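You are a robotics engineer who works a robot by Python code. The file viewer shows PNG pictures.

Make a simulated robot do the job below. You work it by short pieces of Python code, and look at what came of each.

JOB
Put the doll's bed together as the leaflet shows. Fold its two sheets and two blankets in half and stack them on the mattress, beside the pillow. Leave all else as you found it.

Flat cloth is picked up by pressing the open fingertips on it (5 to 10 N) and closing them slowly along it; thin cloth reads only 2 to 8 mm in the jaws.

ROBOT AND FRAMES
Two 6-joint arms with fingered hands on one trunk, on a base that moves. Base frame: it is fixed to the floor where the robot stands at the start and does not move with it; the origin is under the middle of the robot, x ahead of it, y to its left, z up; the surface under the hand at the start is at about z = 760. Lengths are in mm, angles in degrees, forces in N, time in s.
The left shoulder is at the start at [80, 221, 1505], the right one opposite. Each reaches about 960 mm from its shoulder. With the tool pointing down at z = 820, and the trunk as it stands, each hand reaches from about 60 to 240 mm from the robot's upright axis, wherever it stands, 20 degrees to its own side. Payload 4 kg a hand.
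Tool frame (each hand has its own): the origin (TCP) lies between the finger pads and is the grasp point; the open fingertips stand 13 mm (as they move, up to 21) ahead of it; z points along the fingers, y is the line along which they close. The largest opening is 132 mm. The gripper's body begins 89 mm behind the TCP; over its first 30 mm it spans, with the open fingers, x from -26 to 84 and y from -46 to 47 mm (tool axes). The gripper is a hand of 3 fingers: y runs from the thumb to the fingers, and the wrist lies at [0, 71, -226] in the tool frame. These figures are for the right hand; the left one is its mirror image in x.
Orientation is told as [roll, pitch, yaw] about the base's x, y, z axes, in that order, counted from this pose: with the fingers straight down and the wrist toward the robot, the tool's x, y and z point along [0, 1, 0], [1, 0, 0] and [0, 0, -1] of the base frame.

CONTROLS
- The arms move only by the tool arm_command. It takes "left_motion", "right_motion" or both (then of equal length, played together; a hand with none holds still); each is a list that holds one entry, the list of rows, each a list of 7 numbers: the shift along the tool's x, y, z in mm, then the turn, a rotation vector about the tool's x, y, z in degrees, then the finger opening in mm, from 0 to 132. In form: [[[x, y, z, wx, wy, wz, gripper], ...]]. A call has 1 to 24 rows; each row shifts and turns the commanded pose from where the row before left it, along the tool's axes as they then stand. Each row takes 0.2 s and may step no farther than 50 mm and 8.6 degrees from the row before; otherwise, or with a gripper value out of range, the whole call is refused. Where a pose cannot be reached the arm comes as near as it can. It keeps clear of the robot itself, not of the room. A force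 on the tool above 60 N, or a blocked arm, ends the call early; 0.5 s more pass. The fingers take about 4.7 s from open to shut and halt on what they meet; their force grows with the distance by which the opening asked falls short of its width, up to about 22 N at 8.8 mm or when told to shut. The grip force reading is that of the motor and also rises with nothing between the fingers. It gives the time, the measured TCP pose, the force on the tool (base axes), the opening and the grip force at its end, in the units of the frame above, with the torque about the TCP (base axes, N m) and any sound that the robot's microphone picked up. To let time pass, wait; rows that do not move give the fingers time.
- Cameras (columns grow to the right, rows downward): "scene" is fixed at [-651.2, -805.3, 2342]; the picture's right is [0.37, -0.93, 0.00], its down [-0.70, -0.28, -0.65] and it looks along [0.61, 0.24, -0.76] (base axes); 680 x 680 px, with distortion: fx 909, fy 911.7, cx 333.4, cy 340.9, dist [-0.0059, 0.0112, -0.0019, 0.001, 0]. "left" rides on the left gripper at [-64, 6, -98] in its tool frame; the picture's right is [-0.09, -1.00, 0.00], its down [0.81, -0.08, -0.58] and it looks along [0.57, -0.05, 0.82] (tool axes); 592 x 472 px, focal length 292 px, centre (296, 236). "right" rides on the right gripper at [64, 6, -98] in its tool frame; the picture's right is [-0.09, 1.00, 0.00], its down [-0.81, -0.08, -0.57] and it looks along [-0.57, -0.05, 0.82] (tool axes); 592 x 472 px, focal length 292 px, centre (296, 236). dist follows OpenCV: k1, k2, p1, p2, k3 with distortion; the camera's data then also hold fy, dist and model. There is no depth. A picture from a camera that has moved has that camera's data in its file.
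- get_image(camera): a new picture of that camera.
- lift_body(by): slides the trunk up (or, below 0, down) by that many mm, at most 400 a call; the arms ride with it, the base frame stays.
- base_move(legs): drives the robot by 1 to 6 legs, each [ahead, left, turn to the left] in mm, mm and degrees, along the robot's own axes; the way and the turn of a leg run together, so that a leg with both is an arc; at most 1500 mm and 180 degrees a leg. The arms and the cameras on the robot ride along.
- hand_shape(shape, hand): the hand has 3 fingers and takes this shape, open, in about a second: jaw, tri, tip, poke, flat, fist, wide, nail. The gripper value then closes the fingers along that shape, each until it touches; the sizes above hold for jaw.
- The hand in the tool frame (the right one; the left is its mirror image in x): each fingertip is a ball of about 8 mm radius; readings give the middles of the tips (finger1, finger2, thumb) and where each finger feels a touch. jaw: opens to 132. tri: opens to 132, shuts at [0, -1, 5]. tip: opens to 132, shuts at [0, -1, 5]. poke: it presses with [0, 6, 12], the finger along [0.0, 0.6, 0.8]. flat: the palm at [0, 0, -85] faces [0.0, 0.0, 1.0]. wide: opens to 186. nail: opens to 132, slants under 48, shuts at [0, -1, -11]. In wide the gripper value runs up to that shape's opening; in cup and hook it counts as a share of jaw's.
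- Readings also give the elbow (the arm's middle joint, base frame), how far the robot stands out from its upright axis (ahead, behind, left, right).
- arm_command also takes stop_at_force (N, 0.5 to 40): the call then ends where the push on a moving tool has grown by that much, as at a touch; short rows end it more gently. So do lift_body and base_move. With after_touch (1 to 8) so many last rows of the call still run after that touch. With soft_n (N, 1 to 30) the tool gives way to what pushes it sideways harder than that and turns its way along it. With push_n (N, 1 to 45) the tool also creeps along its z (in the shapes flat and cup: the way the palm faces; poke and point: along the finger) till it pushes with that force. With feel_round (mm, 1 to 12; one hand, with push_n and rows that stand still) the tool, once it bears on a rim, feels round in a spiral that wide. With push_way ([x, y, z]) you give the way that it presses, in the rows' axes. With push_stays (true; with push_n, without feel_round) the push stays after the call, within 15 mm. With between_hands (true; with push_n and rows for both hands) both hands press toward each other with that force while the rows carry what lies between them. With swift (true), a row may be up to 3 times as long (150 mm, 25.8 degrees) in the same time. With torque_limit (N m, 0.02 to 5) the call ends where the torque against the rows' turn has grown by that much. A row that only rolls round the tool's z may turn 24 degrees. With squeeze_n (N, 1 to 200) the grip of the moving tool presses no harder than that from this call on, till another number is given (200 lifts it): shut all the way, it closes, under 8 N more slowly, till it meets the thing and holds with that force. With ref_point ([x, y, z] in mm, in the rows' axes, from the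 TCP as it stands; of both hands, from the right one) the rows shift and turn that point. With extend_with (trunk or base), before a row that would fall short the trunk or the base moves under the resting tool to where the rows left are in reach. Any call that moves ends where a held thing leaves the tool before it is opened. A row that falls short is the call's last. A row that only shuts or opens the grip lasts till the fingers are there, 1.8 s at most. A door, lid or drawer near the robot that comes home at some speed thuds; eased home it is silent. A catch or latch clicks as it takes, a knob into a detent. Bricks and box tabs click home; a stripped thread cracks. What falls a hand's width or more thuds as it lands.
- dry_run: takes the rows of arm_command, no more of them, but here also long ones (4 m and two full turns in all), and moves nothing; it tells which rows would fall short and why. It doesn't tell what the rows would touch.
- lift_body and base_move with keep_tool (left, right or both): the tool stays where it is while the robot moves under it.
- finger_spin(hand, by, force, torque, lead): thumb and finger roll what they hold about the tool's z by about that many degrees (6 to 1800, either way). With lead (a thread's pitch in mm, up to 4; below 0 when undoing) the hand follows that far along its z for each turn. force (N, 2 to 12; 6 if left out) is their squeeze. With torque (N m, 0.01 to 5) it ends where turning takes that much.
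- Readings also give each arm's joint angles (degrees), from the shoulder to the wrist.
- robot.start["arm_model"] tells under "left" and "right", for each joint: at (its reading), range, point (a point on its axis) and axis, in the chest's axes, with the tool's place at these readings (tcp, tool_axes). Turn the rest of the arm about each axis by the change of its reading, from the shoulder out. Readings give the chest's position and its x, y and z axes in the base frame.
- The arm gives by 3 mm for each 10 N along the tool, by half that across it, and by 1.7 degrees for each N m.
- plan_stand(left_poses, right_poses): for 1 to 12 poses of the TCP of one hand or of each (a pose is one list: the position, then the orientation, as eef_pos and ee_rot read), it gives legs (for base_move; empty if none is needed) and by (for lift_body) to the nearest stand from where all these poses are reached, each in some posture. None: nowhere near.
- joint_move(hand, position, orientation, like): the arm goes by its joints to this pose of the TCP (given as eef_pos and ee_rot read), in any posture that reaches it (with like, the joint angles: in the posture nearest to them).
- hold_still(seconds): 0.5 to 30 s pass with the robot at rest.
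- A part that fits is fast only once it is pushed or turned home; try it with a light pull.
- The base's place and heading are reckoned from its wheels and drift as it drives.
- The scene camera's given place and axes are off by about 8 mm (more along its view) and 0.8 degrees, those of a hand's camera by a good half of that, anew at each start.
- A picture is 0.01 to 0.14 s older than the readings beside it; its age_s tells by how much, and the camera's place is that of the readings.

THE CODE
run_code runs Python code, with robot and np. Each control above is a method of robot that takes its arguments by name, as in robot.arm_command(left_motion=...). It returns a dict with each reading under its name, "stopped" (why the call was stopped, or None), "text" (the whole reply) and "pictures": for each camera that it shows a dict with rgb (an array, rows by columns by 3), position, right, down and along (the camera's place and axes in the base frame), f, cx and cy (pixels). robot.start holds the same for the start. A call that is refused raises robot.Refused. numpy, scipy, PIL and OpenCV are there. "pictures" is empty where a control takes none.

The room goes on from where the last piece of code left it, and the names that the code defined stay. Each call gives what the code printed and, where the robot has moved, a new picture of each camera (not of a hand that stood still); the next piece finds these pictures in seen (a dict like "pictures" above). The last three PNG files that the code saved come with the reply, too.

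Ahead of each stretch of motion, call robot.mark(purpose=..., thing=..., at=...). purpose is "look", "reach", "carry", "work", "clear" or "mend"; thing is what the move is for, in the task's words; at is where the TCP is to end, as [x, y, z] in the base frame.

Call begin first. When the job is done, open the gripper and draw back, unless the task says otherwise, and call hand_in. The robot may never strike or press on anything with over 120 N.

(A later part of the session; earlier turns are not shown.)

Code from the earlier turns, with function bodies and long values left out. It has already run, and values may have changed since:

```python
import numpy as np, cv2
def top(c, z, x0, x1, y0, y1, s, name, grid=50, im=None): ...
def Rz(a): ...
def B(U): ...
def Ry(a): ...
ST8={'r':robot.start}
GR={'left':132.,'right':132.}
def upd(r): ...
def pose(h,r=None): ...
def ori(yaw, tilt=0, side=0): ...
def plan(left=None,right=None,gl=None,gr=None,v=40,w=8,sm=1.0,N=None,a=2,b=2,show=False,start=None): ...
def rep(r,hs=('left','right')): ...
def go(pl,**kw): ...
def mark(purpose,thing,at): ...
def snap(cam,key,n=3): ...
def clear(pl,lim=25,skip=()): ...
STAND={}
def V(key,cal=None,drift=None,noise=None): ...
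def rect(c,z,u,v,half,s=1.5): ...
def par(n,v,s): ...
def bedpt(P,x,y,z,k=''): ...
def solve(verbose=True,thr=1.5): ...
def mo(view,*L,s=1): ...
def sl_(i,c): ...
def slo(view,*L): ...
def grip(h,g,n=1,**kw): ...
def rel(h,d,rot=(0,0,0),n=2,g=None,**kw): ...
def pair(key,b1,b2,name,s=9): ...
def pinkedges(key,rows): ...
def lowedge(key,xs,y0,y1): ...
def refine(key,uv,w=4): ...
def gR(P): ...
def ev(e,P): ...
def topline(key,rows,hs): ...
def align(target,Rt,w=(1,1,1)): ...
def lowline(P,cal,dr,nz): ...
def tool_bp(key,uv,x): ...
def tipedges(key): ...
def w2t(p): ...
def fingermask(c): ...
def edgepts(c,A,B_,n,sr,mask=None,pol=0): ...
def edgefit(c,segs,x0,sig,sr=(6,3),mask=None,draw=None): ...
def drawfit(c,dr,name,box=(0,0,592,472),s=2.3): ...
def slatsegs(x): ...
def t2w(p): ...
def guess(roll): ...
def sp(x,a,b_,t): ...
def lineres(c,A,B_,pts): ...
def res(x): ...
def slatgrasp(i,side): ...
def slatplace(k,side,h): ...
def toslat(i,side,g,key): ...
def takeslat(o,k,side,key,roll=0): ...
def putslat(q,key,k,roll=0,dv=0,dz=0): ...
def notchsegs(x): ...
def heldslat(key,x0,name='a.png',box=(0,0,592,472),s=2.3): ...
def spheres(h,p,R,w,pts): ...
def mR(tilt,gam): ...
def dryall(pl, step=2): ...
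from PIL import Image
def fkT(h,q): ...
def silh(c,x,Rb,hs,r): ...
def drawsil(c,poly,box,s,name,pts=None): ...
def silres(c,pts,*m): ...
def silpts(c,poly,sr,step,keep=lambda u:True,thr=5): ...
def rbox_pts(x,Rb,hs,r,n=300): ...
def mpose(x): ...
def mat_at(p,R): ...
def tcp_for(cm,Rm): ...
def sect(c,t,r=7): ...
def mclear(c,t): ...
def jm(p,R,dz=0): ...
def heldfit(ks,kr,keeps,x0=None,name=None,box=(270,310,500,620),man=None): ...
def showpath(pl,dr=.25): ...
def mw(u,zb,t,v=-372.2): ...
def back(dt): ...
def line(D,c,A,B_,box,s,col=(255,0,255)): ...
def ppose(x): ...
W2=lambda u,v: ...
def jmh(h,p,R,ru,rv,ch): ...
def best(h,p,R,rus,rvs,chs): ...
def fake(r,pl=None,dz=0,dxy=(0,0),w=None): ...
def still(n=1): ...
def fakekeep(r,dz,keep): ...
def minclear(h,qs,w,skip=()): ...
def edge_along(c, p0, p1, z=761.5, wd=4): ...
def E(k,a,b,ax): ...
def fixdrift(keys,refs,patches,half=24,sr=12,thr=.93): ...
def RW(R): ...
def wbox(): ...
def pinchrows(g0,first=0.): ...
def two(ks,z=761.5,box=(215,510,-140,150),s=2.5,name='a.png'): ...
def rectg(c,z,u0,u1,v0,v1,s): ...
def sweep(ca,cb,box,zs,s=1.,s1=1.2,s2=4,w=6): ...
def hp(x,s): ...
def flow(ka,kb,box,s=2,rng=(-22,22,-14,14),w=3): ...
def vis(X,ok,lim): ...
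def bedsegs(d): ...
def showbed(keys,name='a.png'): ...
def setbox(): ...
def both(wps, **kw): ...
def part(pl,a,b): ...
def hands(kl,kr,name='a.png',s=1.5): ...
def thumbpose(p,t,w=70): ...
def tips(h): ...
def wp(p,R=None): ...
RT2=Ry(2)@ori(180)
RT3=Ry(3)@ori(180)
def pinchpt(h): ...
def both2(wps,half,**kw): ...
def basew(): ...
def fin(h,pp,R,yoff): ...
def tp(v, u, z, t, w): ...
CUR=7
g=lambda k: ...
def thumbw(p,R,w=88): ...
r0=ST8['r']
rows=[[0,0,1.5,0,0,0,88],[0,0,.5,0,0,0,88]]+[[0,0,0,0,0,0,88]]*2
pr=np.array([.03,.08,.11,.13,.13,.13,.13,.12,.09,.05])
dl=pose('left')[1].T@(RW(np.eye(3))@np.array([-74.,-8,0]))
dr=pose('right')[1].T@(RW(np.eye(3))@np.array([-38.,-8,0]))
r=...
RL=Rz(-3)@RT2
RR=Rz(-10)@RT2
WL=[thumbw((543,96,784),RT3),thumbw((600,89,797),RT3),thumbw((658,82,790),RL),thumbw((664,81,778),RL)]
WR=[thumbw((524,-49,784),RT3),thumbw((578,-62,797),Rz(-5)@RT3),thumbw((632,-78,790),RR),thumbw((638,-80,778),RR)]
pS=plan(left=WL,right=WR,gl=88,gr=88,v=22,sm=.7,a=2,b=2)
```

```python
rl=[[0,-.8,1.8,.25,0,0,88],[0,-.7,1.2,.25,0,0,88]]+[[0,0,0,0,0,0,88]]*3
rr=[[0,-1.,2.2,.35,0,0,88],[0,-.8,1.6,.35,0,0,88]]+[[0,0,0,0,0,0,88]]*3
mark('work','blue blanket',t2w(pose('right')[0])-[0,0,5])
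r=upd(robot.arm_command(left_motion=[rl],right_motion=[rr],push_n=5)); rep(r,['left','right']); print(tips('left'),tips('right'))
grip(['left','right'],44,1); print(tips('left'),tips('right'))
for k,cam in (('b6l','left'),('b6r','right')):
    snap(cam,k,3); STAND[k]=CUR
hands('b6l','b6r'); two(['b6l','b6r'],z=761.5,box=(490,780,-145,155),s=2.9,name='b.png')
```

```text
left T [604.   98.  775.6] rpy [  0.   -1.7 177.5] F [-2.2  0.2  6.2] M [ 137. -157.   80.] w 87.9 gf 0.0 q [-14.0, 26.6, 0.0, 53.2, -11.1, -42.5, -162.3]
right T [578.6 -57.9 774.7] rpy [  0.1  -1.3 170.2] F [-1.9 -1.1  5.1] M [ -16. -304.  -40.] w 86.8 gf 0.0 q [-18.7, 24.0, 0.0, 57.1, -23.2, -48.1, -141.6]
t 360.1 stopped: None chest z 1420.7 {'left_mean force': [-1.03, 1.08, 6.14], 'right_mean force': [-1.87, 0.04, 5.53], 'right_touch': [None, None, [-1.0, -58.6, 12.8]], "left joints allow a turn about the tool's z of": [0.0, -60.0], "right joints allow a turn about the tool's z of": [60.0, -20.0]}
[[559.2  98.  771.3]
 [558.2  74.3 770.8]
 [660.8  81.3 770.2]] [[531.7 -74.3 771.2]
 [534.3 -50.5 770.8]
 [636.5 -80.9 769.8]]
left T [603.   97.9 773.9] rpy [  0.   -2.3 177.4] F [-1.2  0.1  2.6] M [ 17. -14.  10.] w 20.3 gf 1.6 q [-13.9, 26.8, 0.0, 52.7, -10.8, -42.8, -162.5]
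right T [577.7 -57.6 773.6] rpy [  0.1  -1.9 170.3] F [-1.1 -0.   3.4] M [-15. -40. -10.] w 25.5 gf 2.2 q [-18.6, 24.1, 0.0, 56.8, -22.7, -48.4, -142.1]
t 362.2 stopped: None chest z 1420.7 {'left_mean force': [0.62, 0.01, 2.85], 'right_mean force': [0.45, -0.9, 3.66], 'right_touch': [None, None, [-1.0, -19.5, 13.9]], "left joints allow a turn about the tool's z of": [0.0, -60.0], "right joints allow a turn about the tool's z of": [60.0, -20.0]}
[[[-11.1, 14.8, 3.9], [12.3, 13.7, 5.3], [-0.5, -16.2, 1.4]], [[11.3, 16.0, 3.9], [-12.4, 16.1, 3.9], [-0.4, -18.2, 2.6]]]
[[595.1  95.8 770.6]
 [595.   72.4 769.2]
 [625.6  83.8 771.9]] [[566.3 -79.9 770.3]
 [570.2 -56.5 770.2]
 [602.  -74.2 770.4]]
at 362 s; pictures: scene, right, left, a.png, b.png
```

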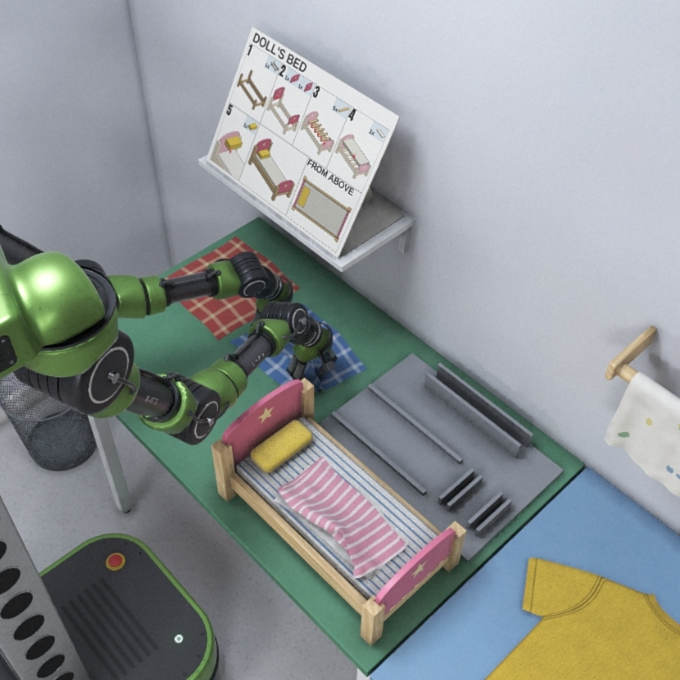

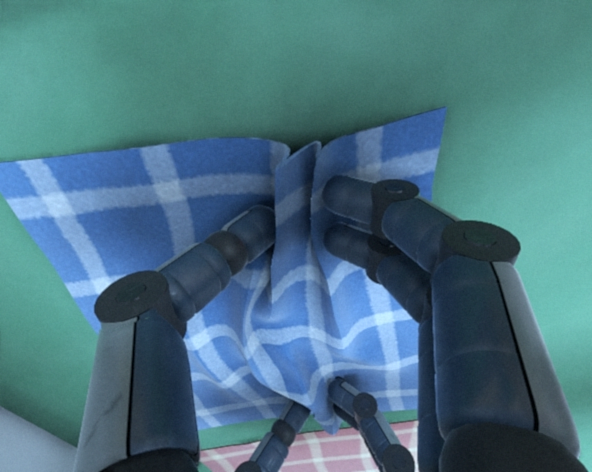

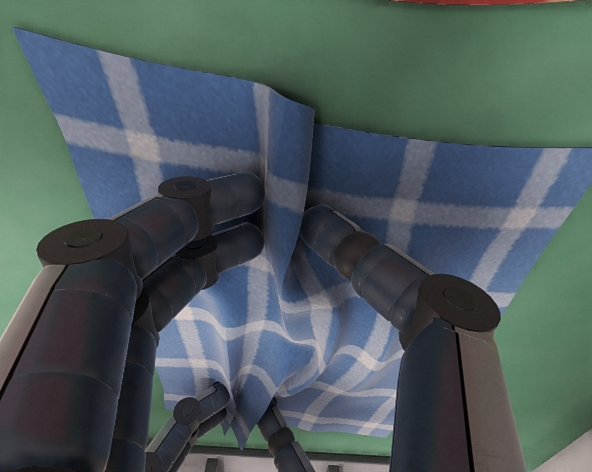

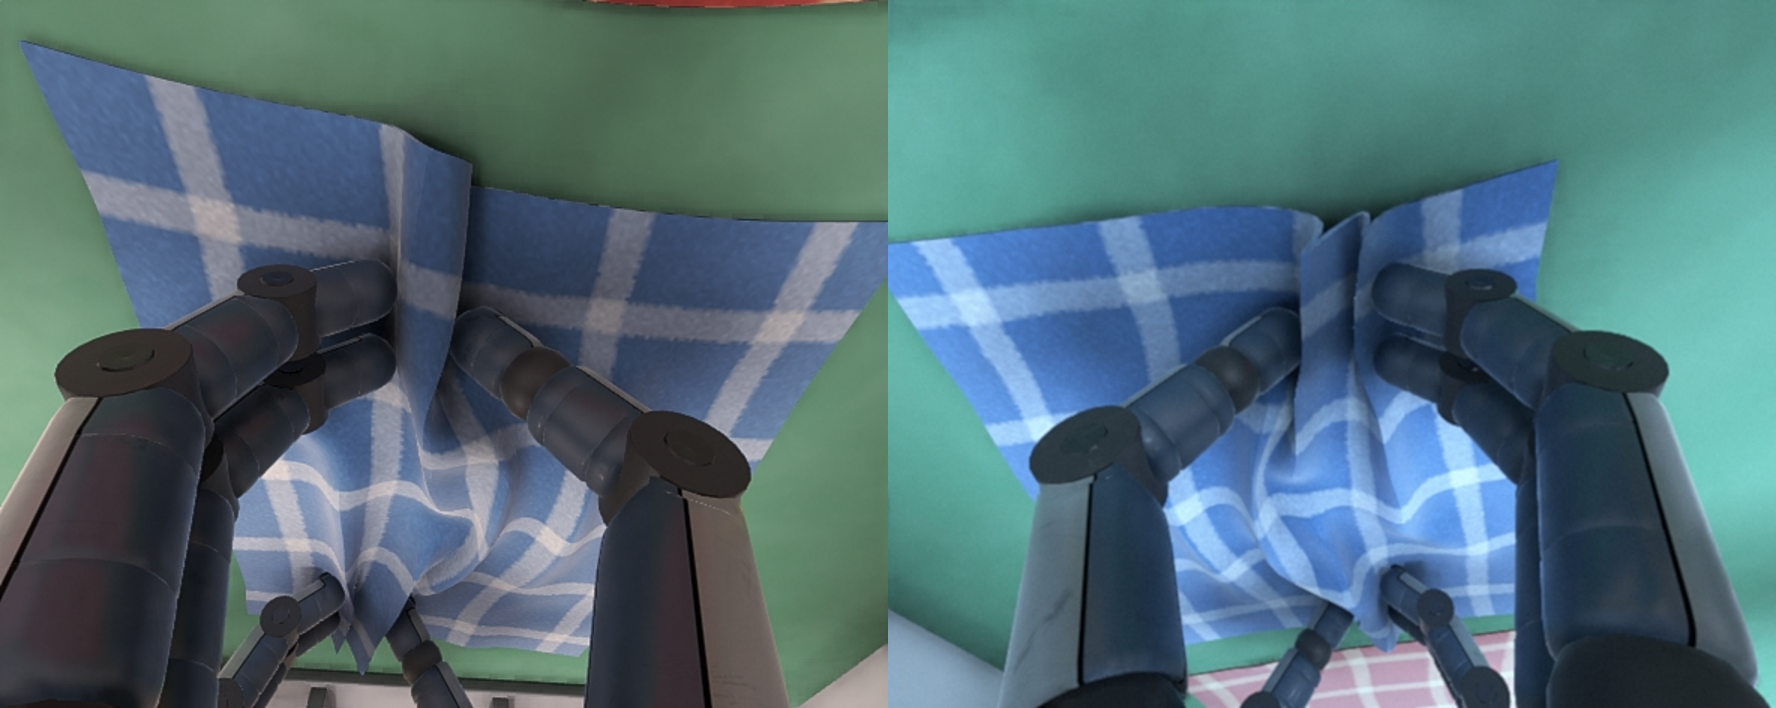

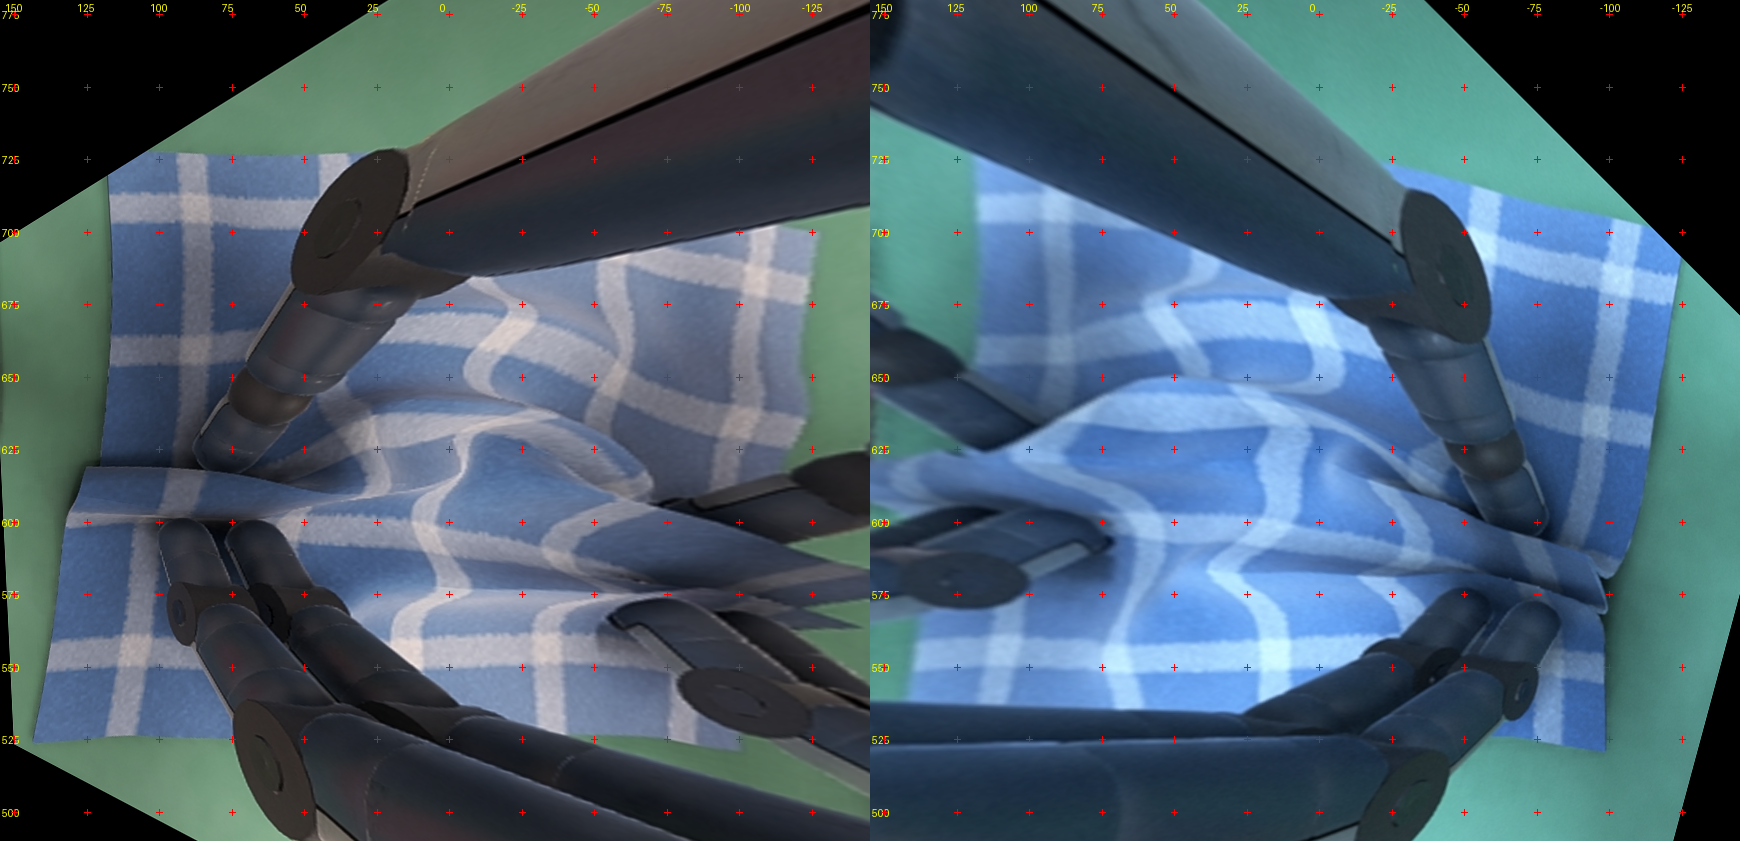

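```python
RT5=Ry(5)@ori(180)
pl_,pr_=t2w(pose('left')[0]),t2w(pose('right')[0])
WL=[wp(pl_+[0,0,16],RL),wp(pl_+[-6,2,32],RL),thumbw((565,92,797),RT5,40),thumbw((553,94,783),RT5,40),thumbw((552,94,774),RT5,40)]
WR=[wp(pr_+[0,0,16],RR),wp(pr_+[-4,3,32],RR),thumbw((560,-56,797),Rz(-4)@RT5,40),thumbw((549,-52,783),RT5,40),thumbw((548,-52,774),RT5,40)]
pS=plan(left=WL,right=WR,gl=40,gr=40,v=15,sm=.6,a=2,b=2); clear(pS)
for h in pS:
    for i,row in enumerate(pS[h]['rows']): row[6]=32 if i<4 else 40
if dryall(pS):
    mark('mend','blue blanket',t2w(WR[-1][0])); go(pS); print(tips('left'),tips('right'))
    for k,cam in (('b7l','left'),('b7r','right'),('b7s','scene')):
        snap(cam,k,3); STAND[k]=CUR
    two(['b7l','b7r','b7s'],z=761.5,box=(470,800,-160,170),s=1.9,name='b.png')
```

```text
left N 11 step 14.2 0.9 ikerr 0.3 margins [ 92.  79.  50. 153.  58.   8.] dq 4.0 qend [ -15.   13.   75.  -11.  -54. -160.]
right N 11 step 12.2 2.0 ikerr 0.3 margins [ 86.  81.  54. 141.  57.  18.] dq 3.0 qend [ -21.   15.   71.  -14.  -54. -154.]
left clearance {'table': (4, 'finger', 0)}
right clearance {'table': (3, 'finger', 0), 'hboard': (20, 'forearm', 10)}
arm to arm (28, 'wrist', 'wrist', 7)
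['every row is in reach']
left T [517.  107.9 780.2] rpy [ -0.1  -5.  180. ] F [ 0.3 -0.6 -0.7] M [91. 41. 30.] w 40.0 gf 0.0 q [-15.5, 12.3, 0.0, 75.7, -11.4, -54.5, -160.1]
right T [513.5 -38.3 779.2] rpy [  0.3  -4.9 179.8] F [-0.3 -0.5 -0.2] M [ 69. -56.  10.] w 38.7 gf 0.0 q [-21.7, 14.8, 0.0, 72.0, -15.2, -54.6, -153.5]
t 365.0 stopped: None chest z 1420.6 {"left joints allow a turn about the tool's z of": [0.0, -130.0], "right joints allow a turn about the tool's z of": [110.0, -10.0]}
[[495.2 105.8 777.5]
 [495.6  82.  777.6]
 [552.3  94.6 774.6]] [[491.7 -63.2 776.7]
 [491.2 -40.6 776.6]
 [548.  -52.1 773.1]]
at 365 s; pictures: scene, right, left, b.png
```

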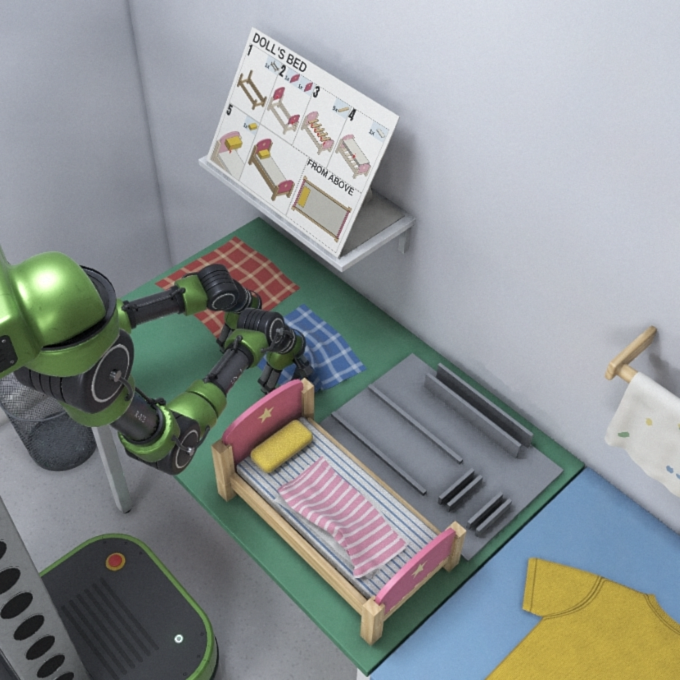

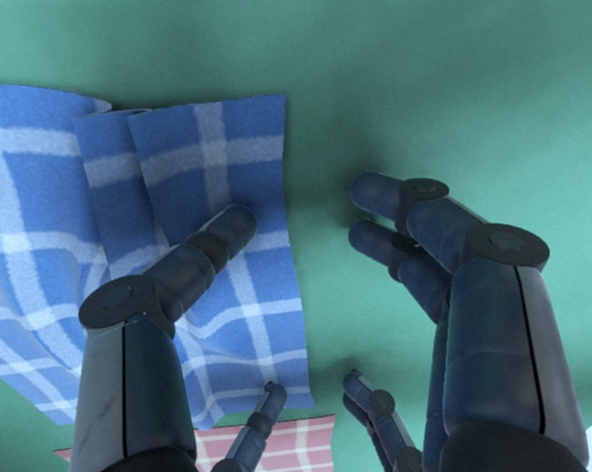

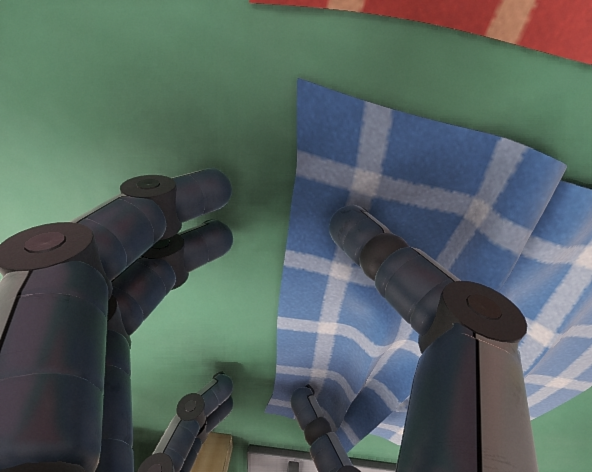

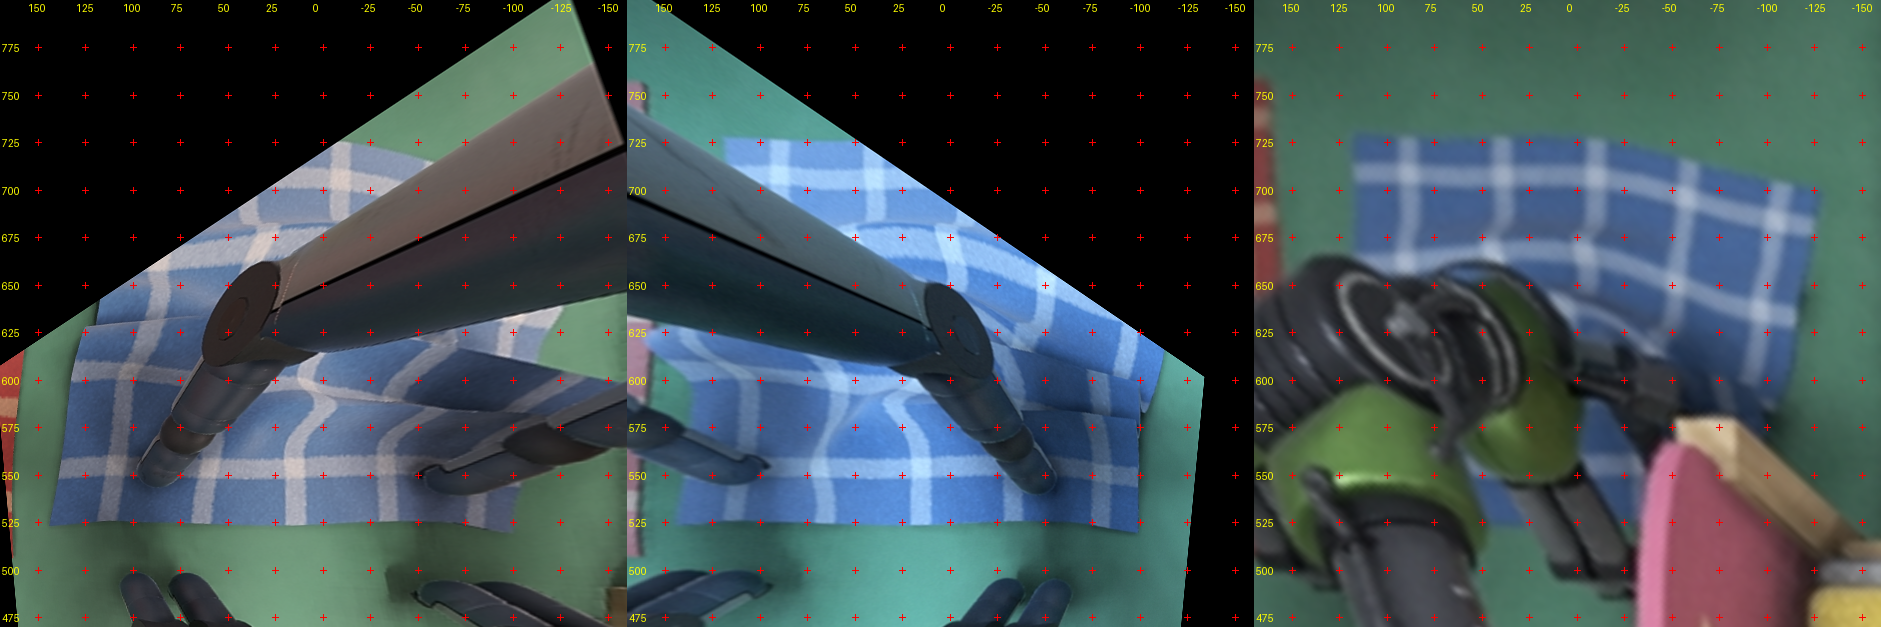

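```python
import inspect
for cam,k in (('scene','N0s'),('left','N0l'),('right','N0r')):
    snap(cam,k,3); STAND[k]=CUR
hands('N0l','N0r','a.png')
two(['N0l','N0r'],z=762,box=(490,790,-140,190),s=2.5,name='b.png')
Image.fromarray(V('N0s')['rgb'].astype(np.uint8)).resize((1360,1360),Image.LANCZOS).save('c.png')
for h in ('left','right'): print(h,tips(h).tolist(),t2w(pose(h)[0]).round(1))
print(basew(),GR)
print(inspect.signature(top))
```

```text
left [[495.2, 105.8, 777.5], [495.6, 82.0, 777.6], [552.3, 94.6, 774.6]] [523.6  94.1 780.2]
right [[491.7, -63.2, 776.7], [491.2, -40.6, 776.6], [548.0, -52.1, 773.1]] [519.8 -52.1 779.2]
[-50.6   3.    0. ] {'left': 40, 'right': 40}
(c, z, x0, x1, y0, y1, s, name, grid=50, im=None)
at 365 s; pictures: a.png, b.png, c.png
```

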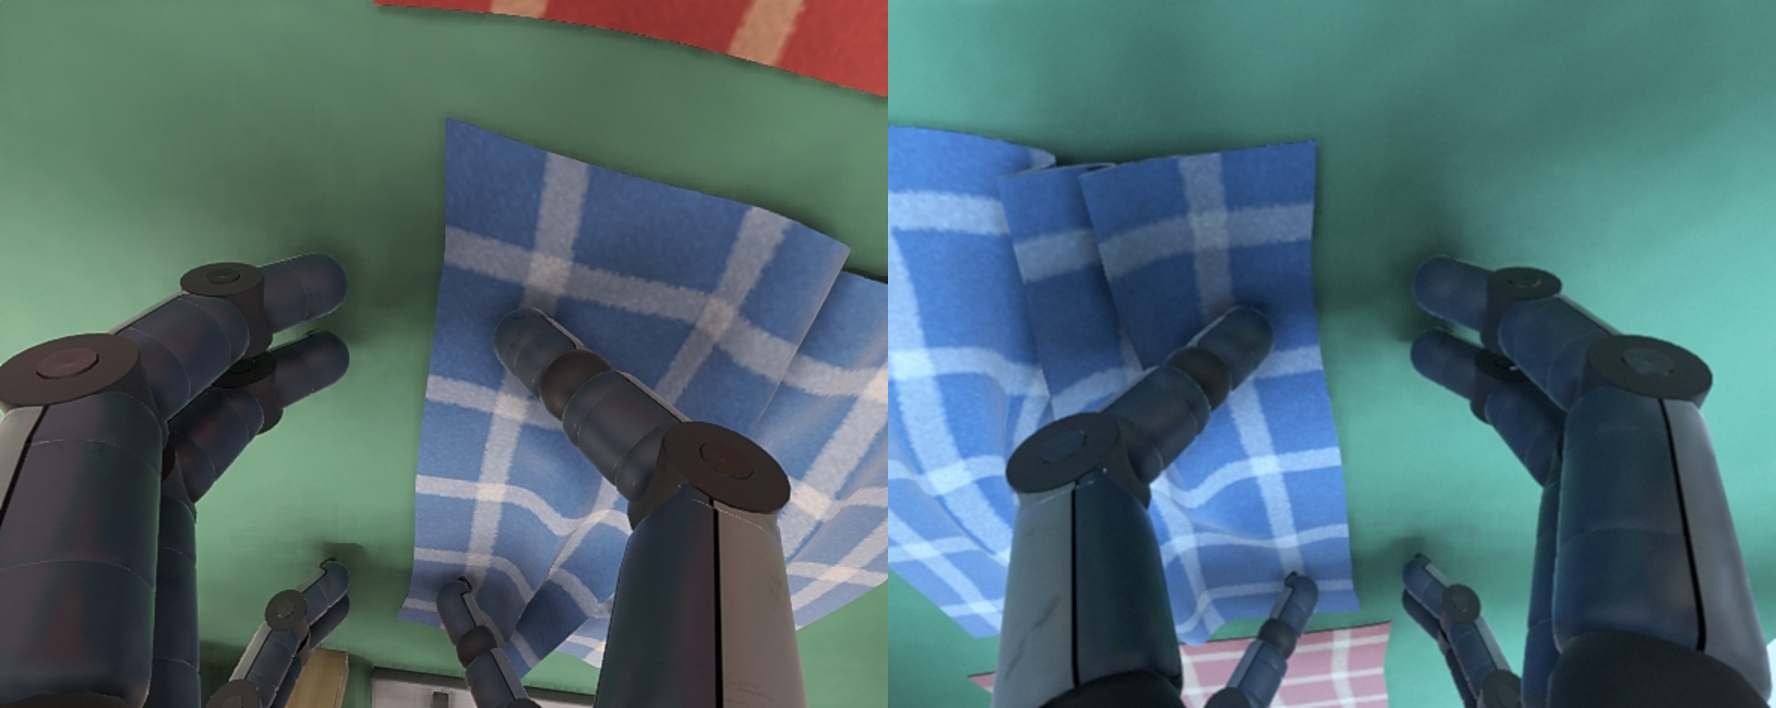

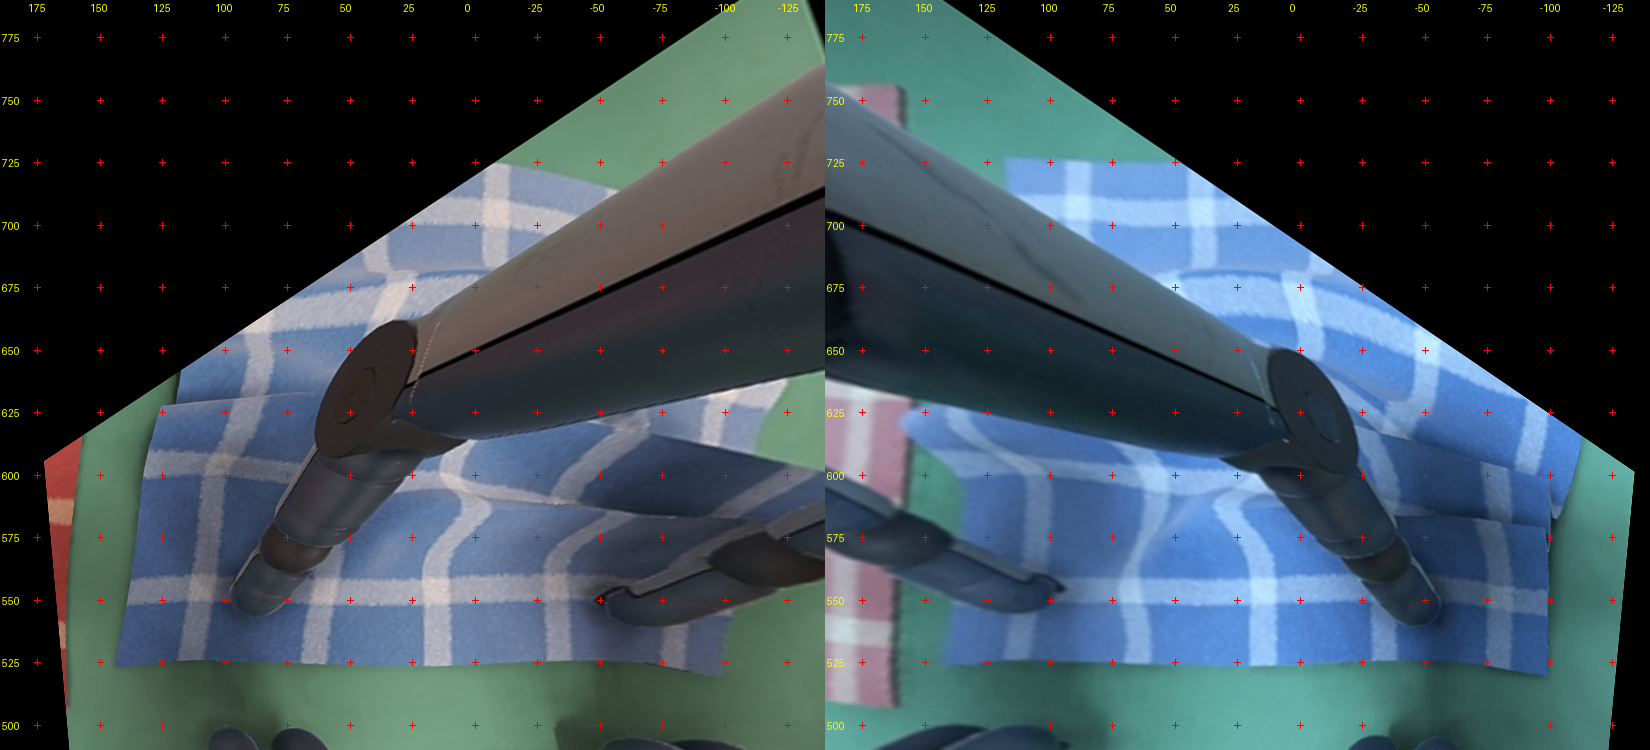

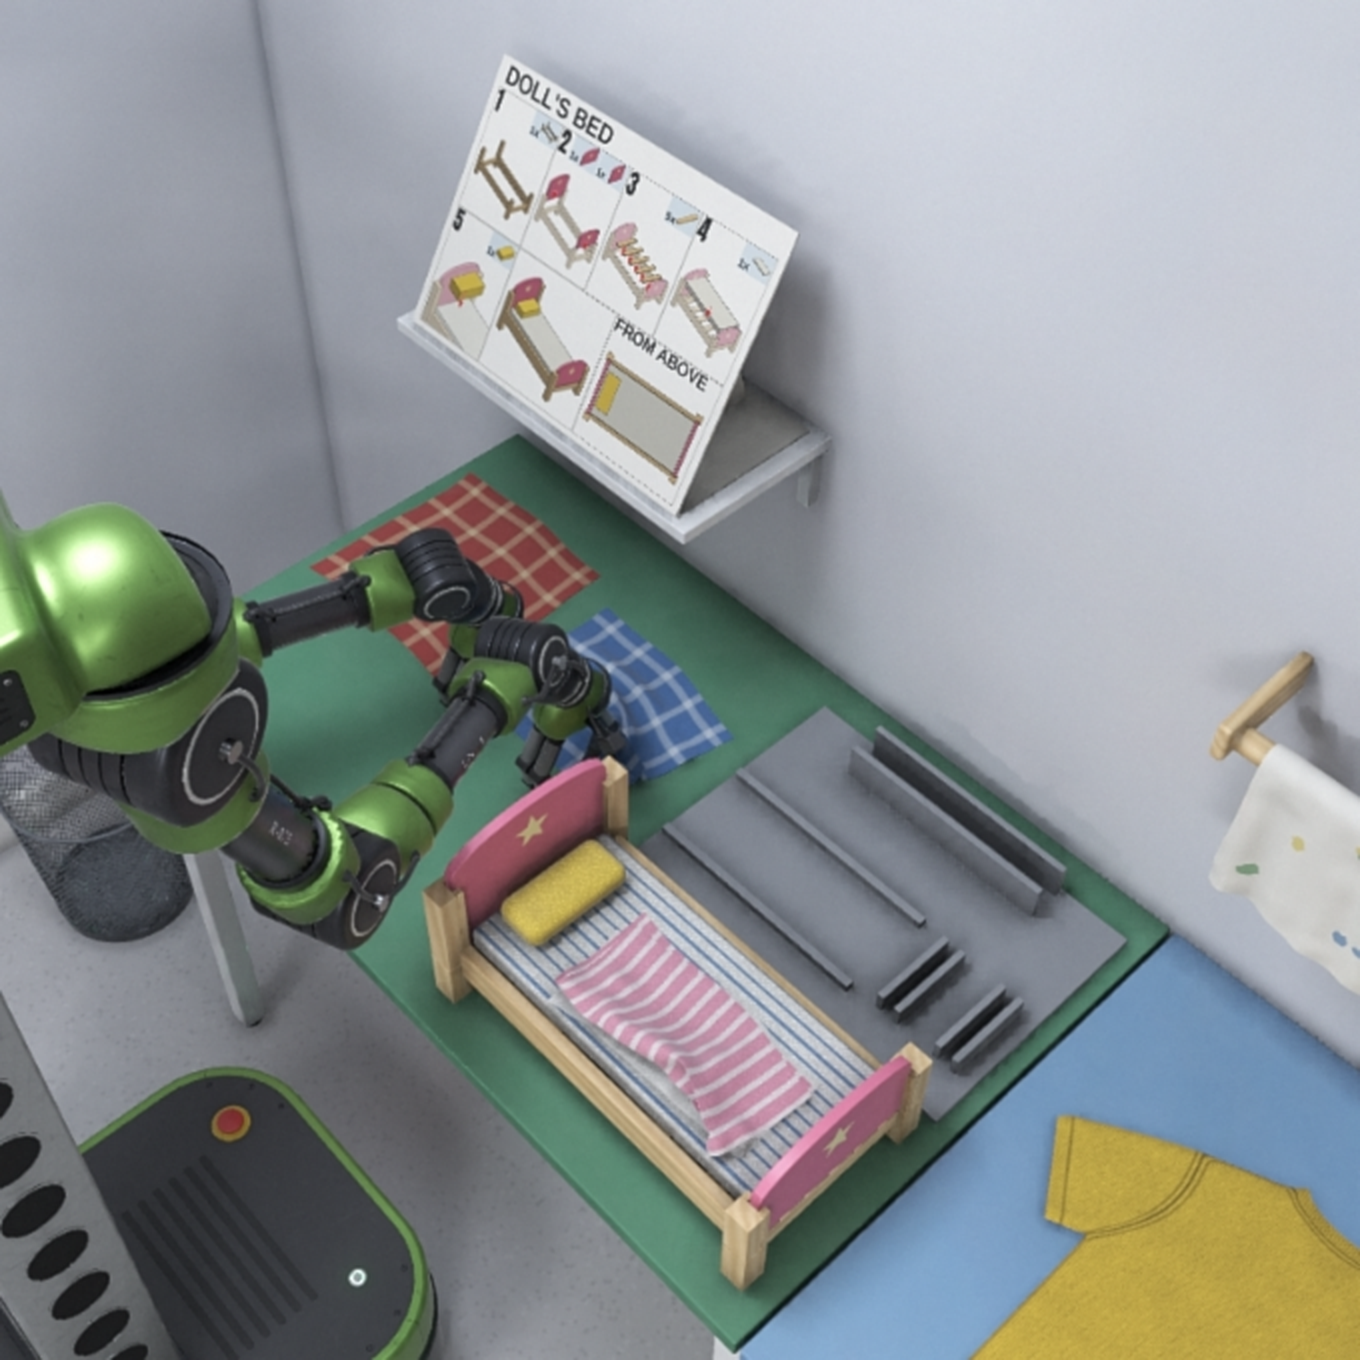

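```python
mark('mend','blue blanket',[500,20,776])
kw={}
for h,du in (('left',-25),('right',-41)):
    Rt=pose(h)[1].T
    d=Rt@(RW(np.eye(3))@np.array([du,0,0.]))
    n=10
    prof=np.array([.4,.8,1,1.1,1.2,1.2,1.1,1,.8,.4]); prof/=prof.sum()
    dz=1.5 if h=='left' else 1.0
    rows=[[0,0,dz,0,0,0,40],[0,0,.5,0,0,0,40]]+[[0,0,0,0,0,0,40]]*2+[[*(d*f).round(2).tolist(),0,0,0,40] for f in prof]
    kw[h+'_motion']=[rows]
r=upd(robot.arm_command(**kw,push_n=5)); rep(r)
for h in ('left','right'): print(h,tips(h).tolist())
for cam,k in (('left','N1l'),('right','N1r')):
    snap(cam,k,3); STAND[k]=CUR
hands('N1l','N1r','a.png')
two(['N1l','N1r'],z=762,box=(460,760,-140,190),s=2.5,name='b.png')
```

```text
left T [494.4 107.6 777.5] rpy [ -0.1  -4.4 180. ] F [ 4.3 -0.1  4.8] M [ 93. -35.  30.] w 39.8 gf 0.1 q [-16.4, 8.5, 0.0, 80.1, -12.2, -54.7, -159.0]
right T [474.  -37.9 776.7] rpy [  0.2  -4.6 179.7] F [ 2.1 -1.   2.8] M [ 102. -152.  -10.] w 39.5 gf 0.0 q [-23.7, 8.7, 0.0, 79.7, -16.2, -56.3, -151.6]
t 368.4 stopped: None chest z 1420.7 {'right_touch': [None, None, [-2.4, -29.4, 14.7]], "left joints allow a turn about the tool's z of": [10.0, -340.0], "right joints allow a turn about the tool's z of": [60.0, -10.0]}
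left [[472.6, 105.5, 774.5], [473.0, 81.7, 774.6], [529.7, 94.4, 772.2]]
right [[452.2, -62.8, 774.0], [451.8, -40.2, 774.0], [507.7, -52.3, 770.1]]
at 368 s; pictures: scene, right, left, a.png, b.png
```

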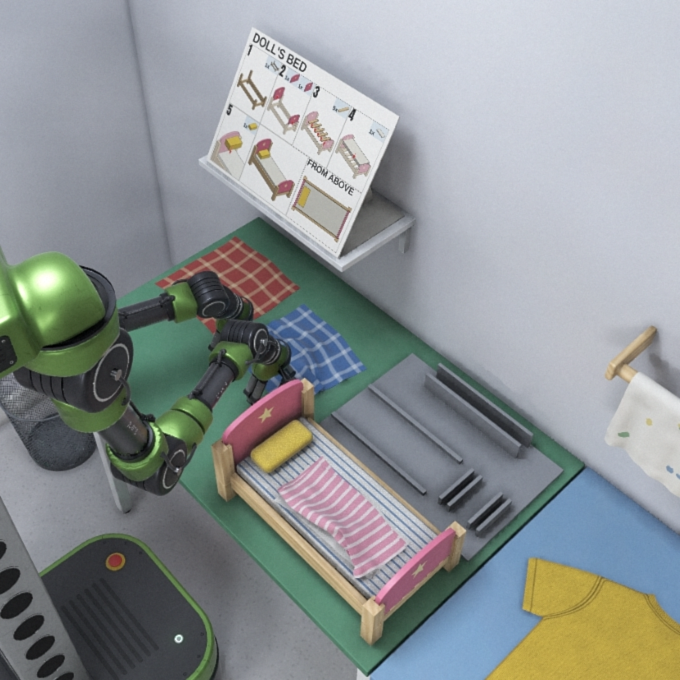

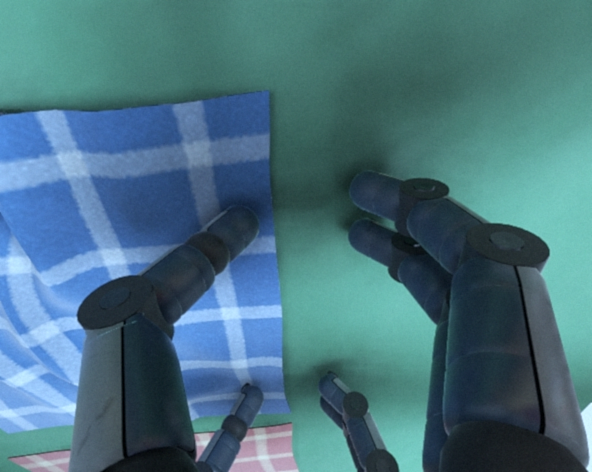

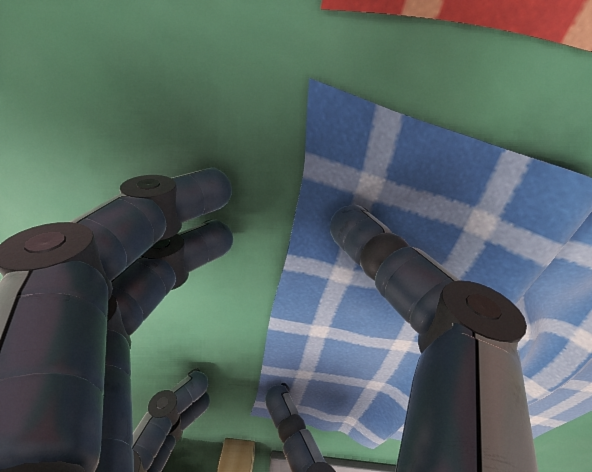

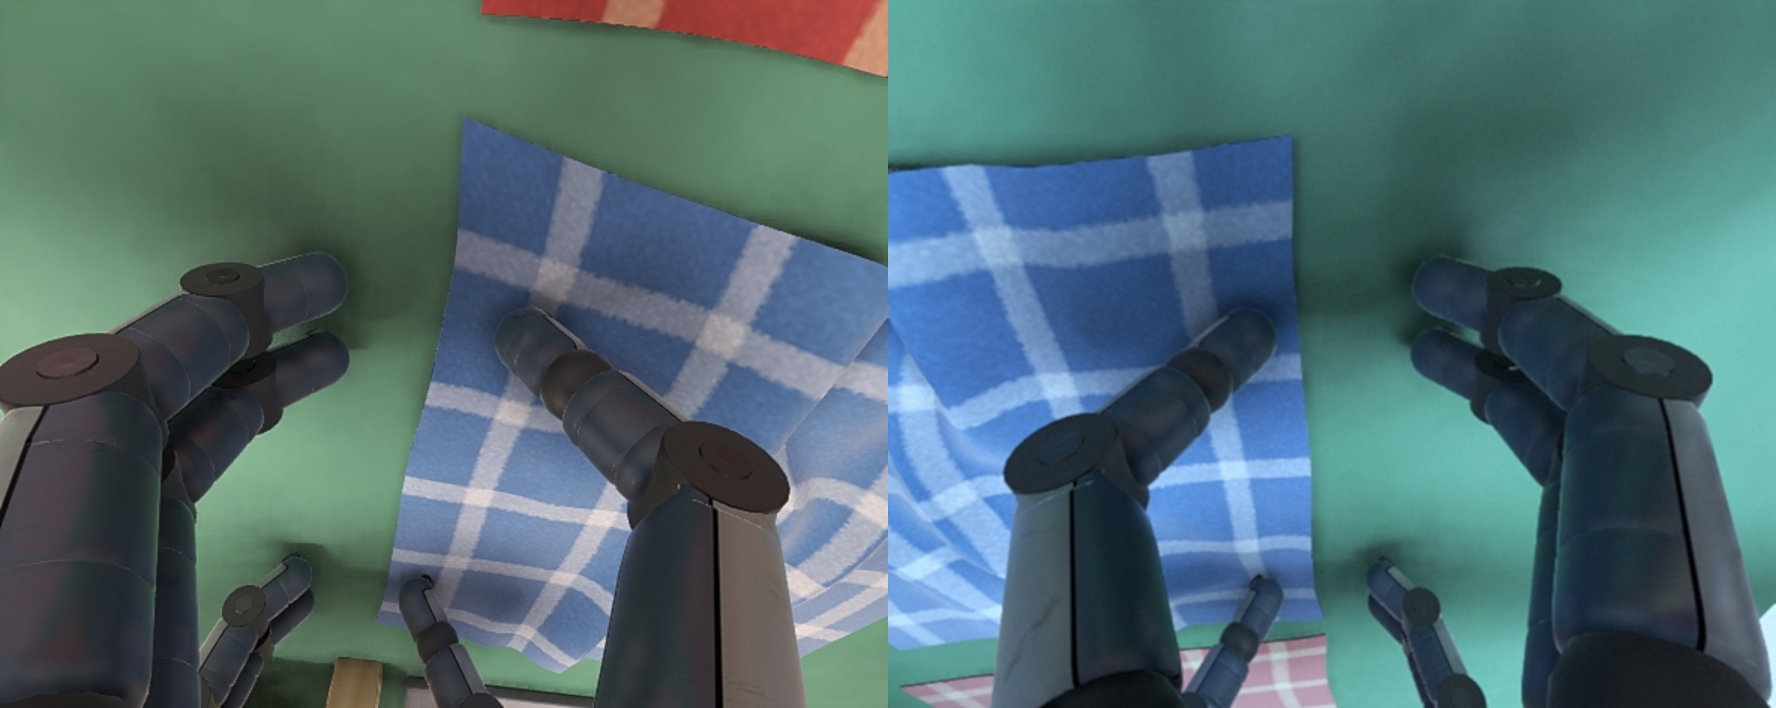

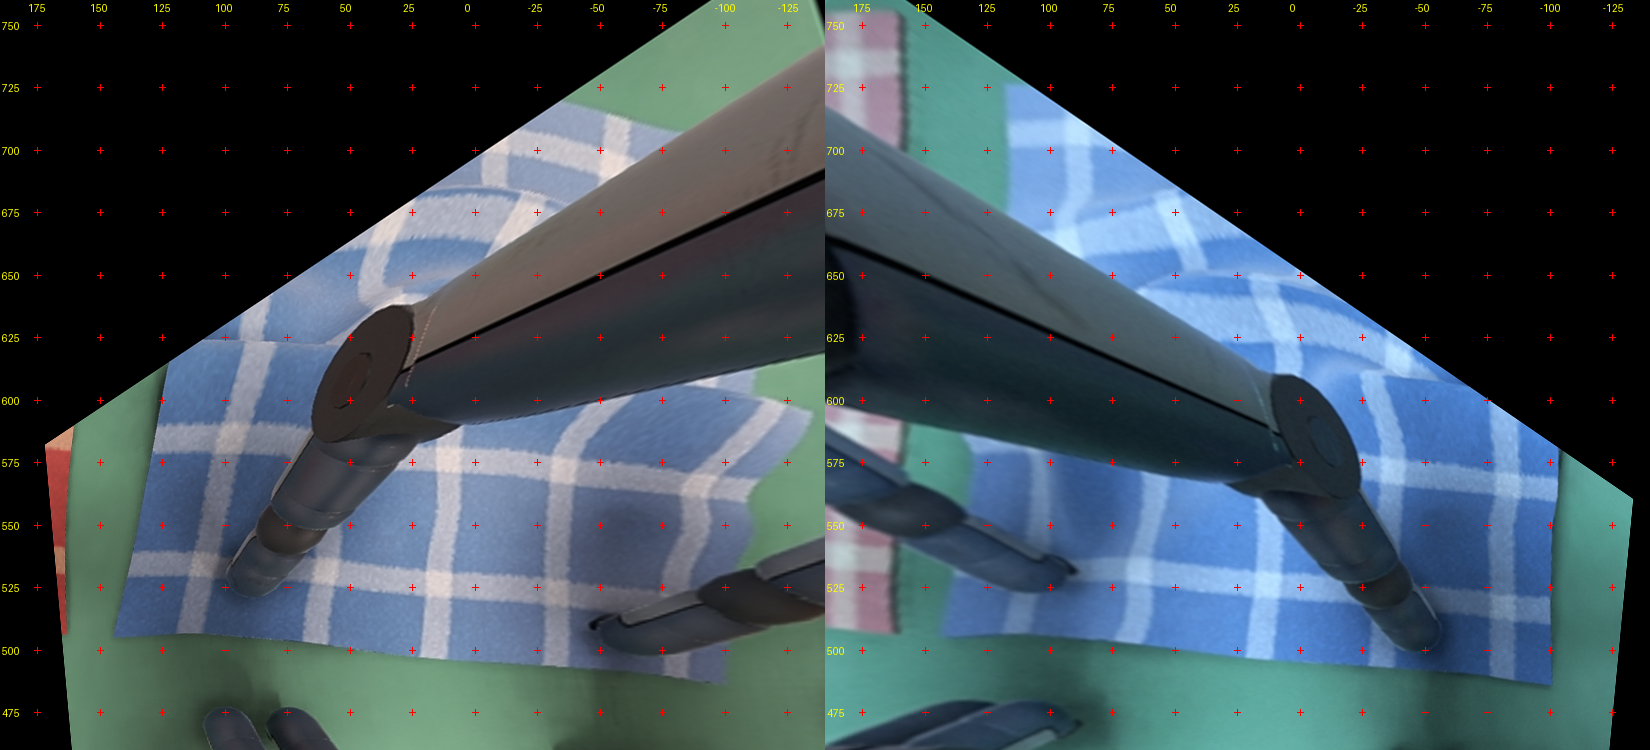

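```python
mark('reach','blue blanket',[607,8,805])
pl=plan(left=[wp((503,94,796),RT5),wp((560,88,818),RT3),wp((606,84,815),RT2)],right=[wp((481,-52,795),RT5),wp((545,-61,818),RT3),wp((594,-66,815),RT2)],gl=54,gr=54,v=20,w=4,sm=.7)
print({h:len(pl[h]['rows']) for h in pl}); clear(pl); ok=dryall(pl)
if ok:
    go(pl)
    for cam,k in (('left','N2l'),('right','N2r')):
        snap(cam,k,3); STAND[k]=CUR
    hands('N2l','N2r','a.png')
    two(['N2l','N2r'],z=762,box=(460,760,-140,190),s=2.5,name='b.png')
    for h in ('left','right'): print(h,tips(h).tolist())
```

```text
left N 9 step 17.9 0.6 ikerr 0.2 margins [ 91.  75.  61. 152.  57.  11.] dq 4.0 qend [ -14.   25.   63.  -12.  -51. -161.]
right N 9 step 19.3 0.5 ikerr 0.3 margins [ 84.  75.  61. 148.  56.  14.] dq 4.0 qend [ -18.   24.   63.  -13.  -52. -158.]
{'left': 9, 'right': 9}
left clearance {'table': (6, 'finger', 0)}
right clearance {'table': (6, 'finger', 0), 'postHF': (14, 'cam', 1), 'hboard': (18, 'forearm', 0)}
arm to arm (30, 'wrist', 'wrist', 0)
['every row is in reach']
left T [597.   98.5 810.9] rpy [ -0.1  -2.9 180. ] F [ 0.4 -0.4 -0.6] M [61. 60. 20.] w 53.8 gf 0.1 q [-14.4, 24.1, 0.0, 63.4, -11.6, -51.9, -160.9]
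right T [586.  -52.1 812.1] rpy [   0.    -2.6 -179.8] F [-0.1 -0.4  0.1] M [ 56. -51.  10.] w 54.6 gf 0.0 q [-17.7, 23.8, 0.0, 64.2, -12.9, -52.3, -158.5]
t 370.6 stopped: None chest z 1420.6 {"left joints allow a turn about the tool's z of": [0.0, -80.0], "right joints allow a turn about the tool's z of": [80.0, -10.0]}
left [[568.6, 96.0, 807.4], [569.0, 73.3, 808.0], [639.0, 84.5, 805.0]]
right [[557.8, -78.1, 808.4], [557.3, -54.6, 809.3], [628.7, -65.4, 806.9]]
at 371 s; pictures: scene, right, left, a.png, b.png
```

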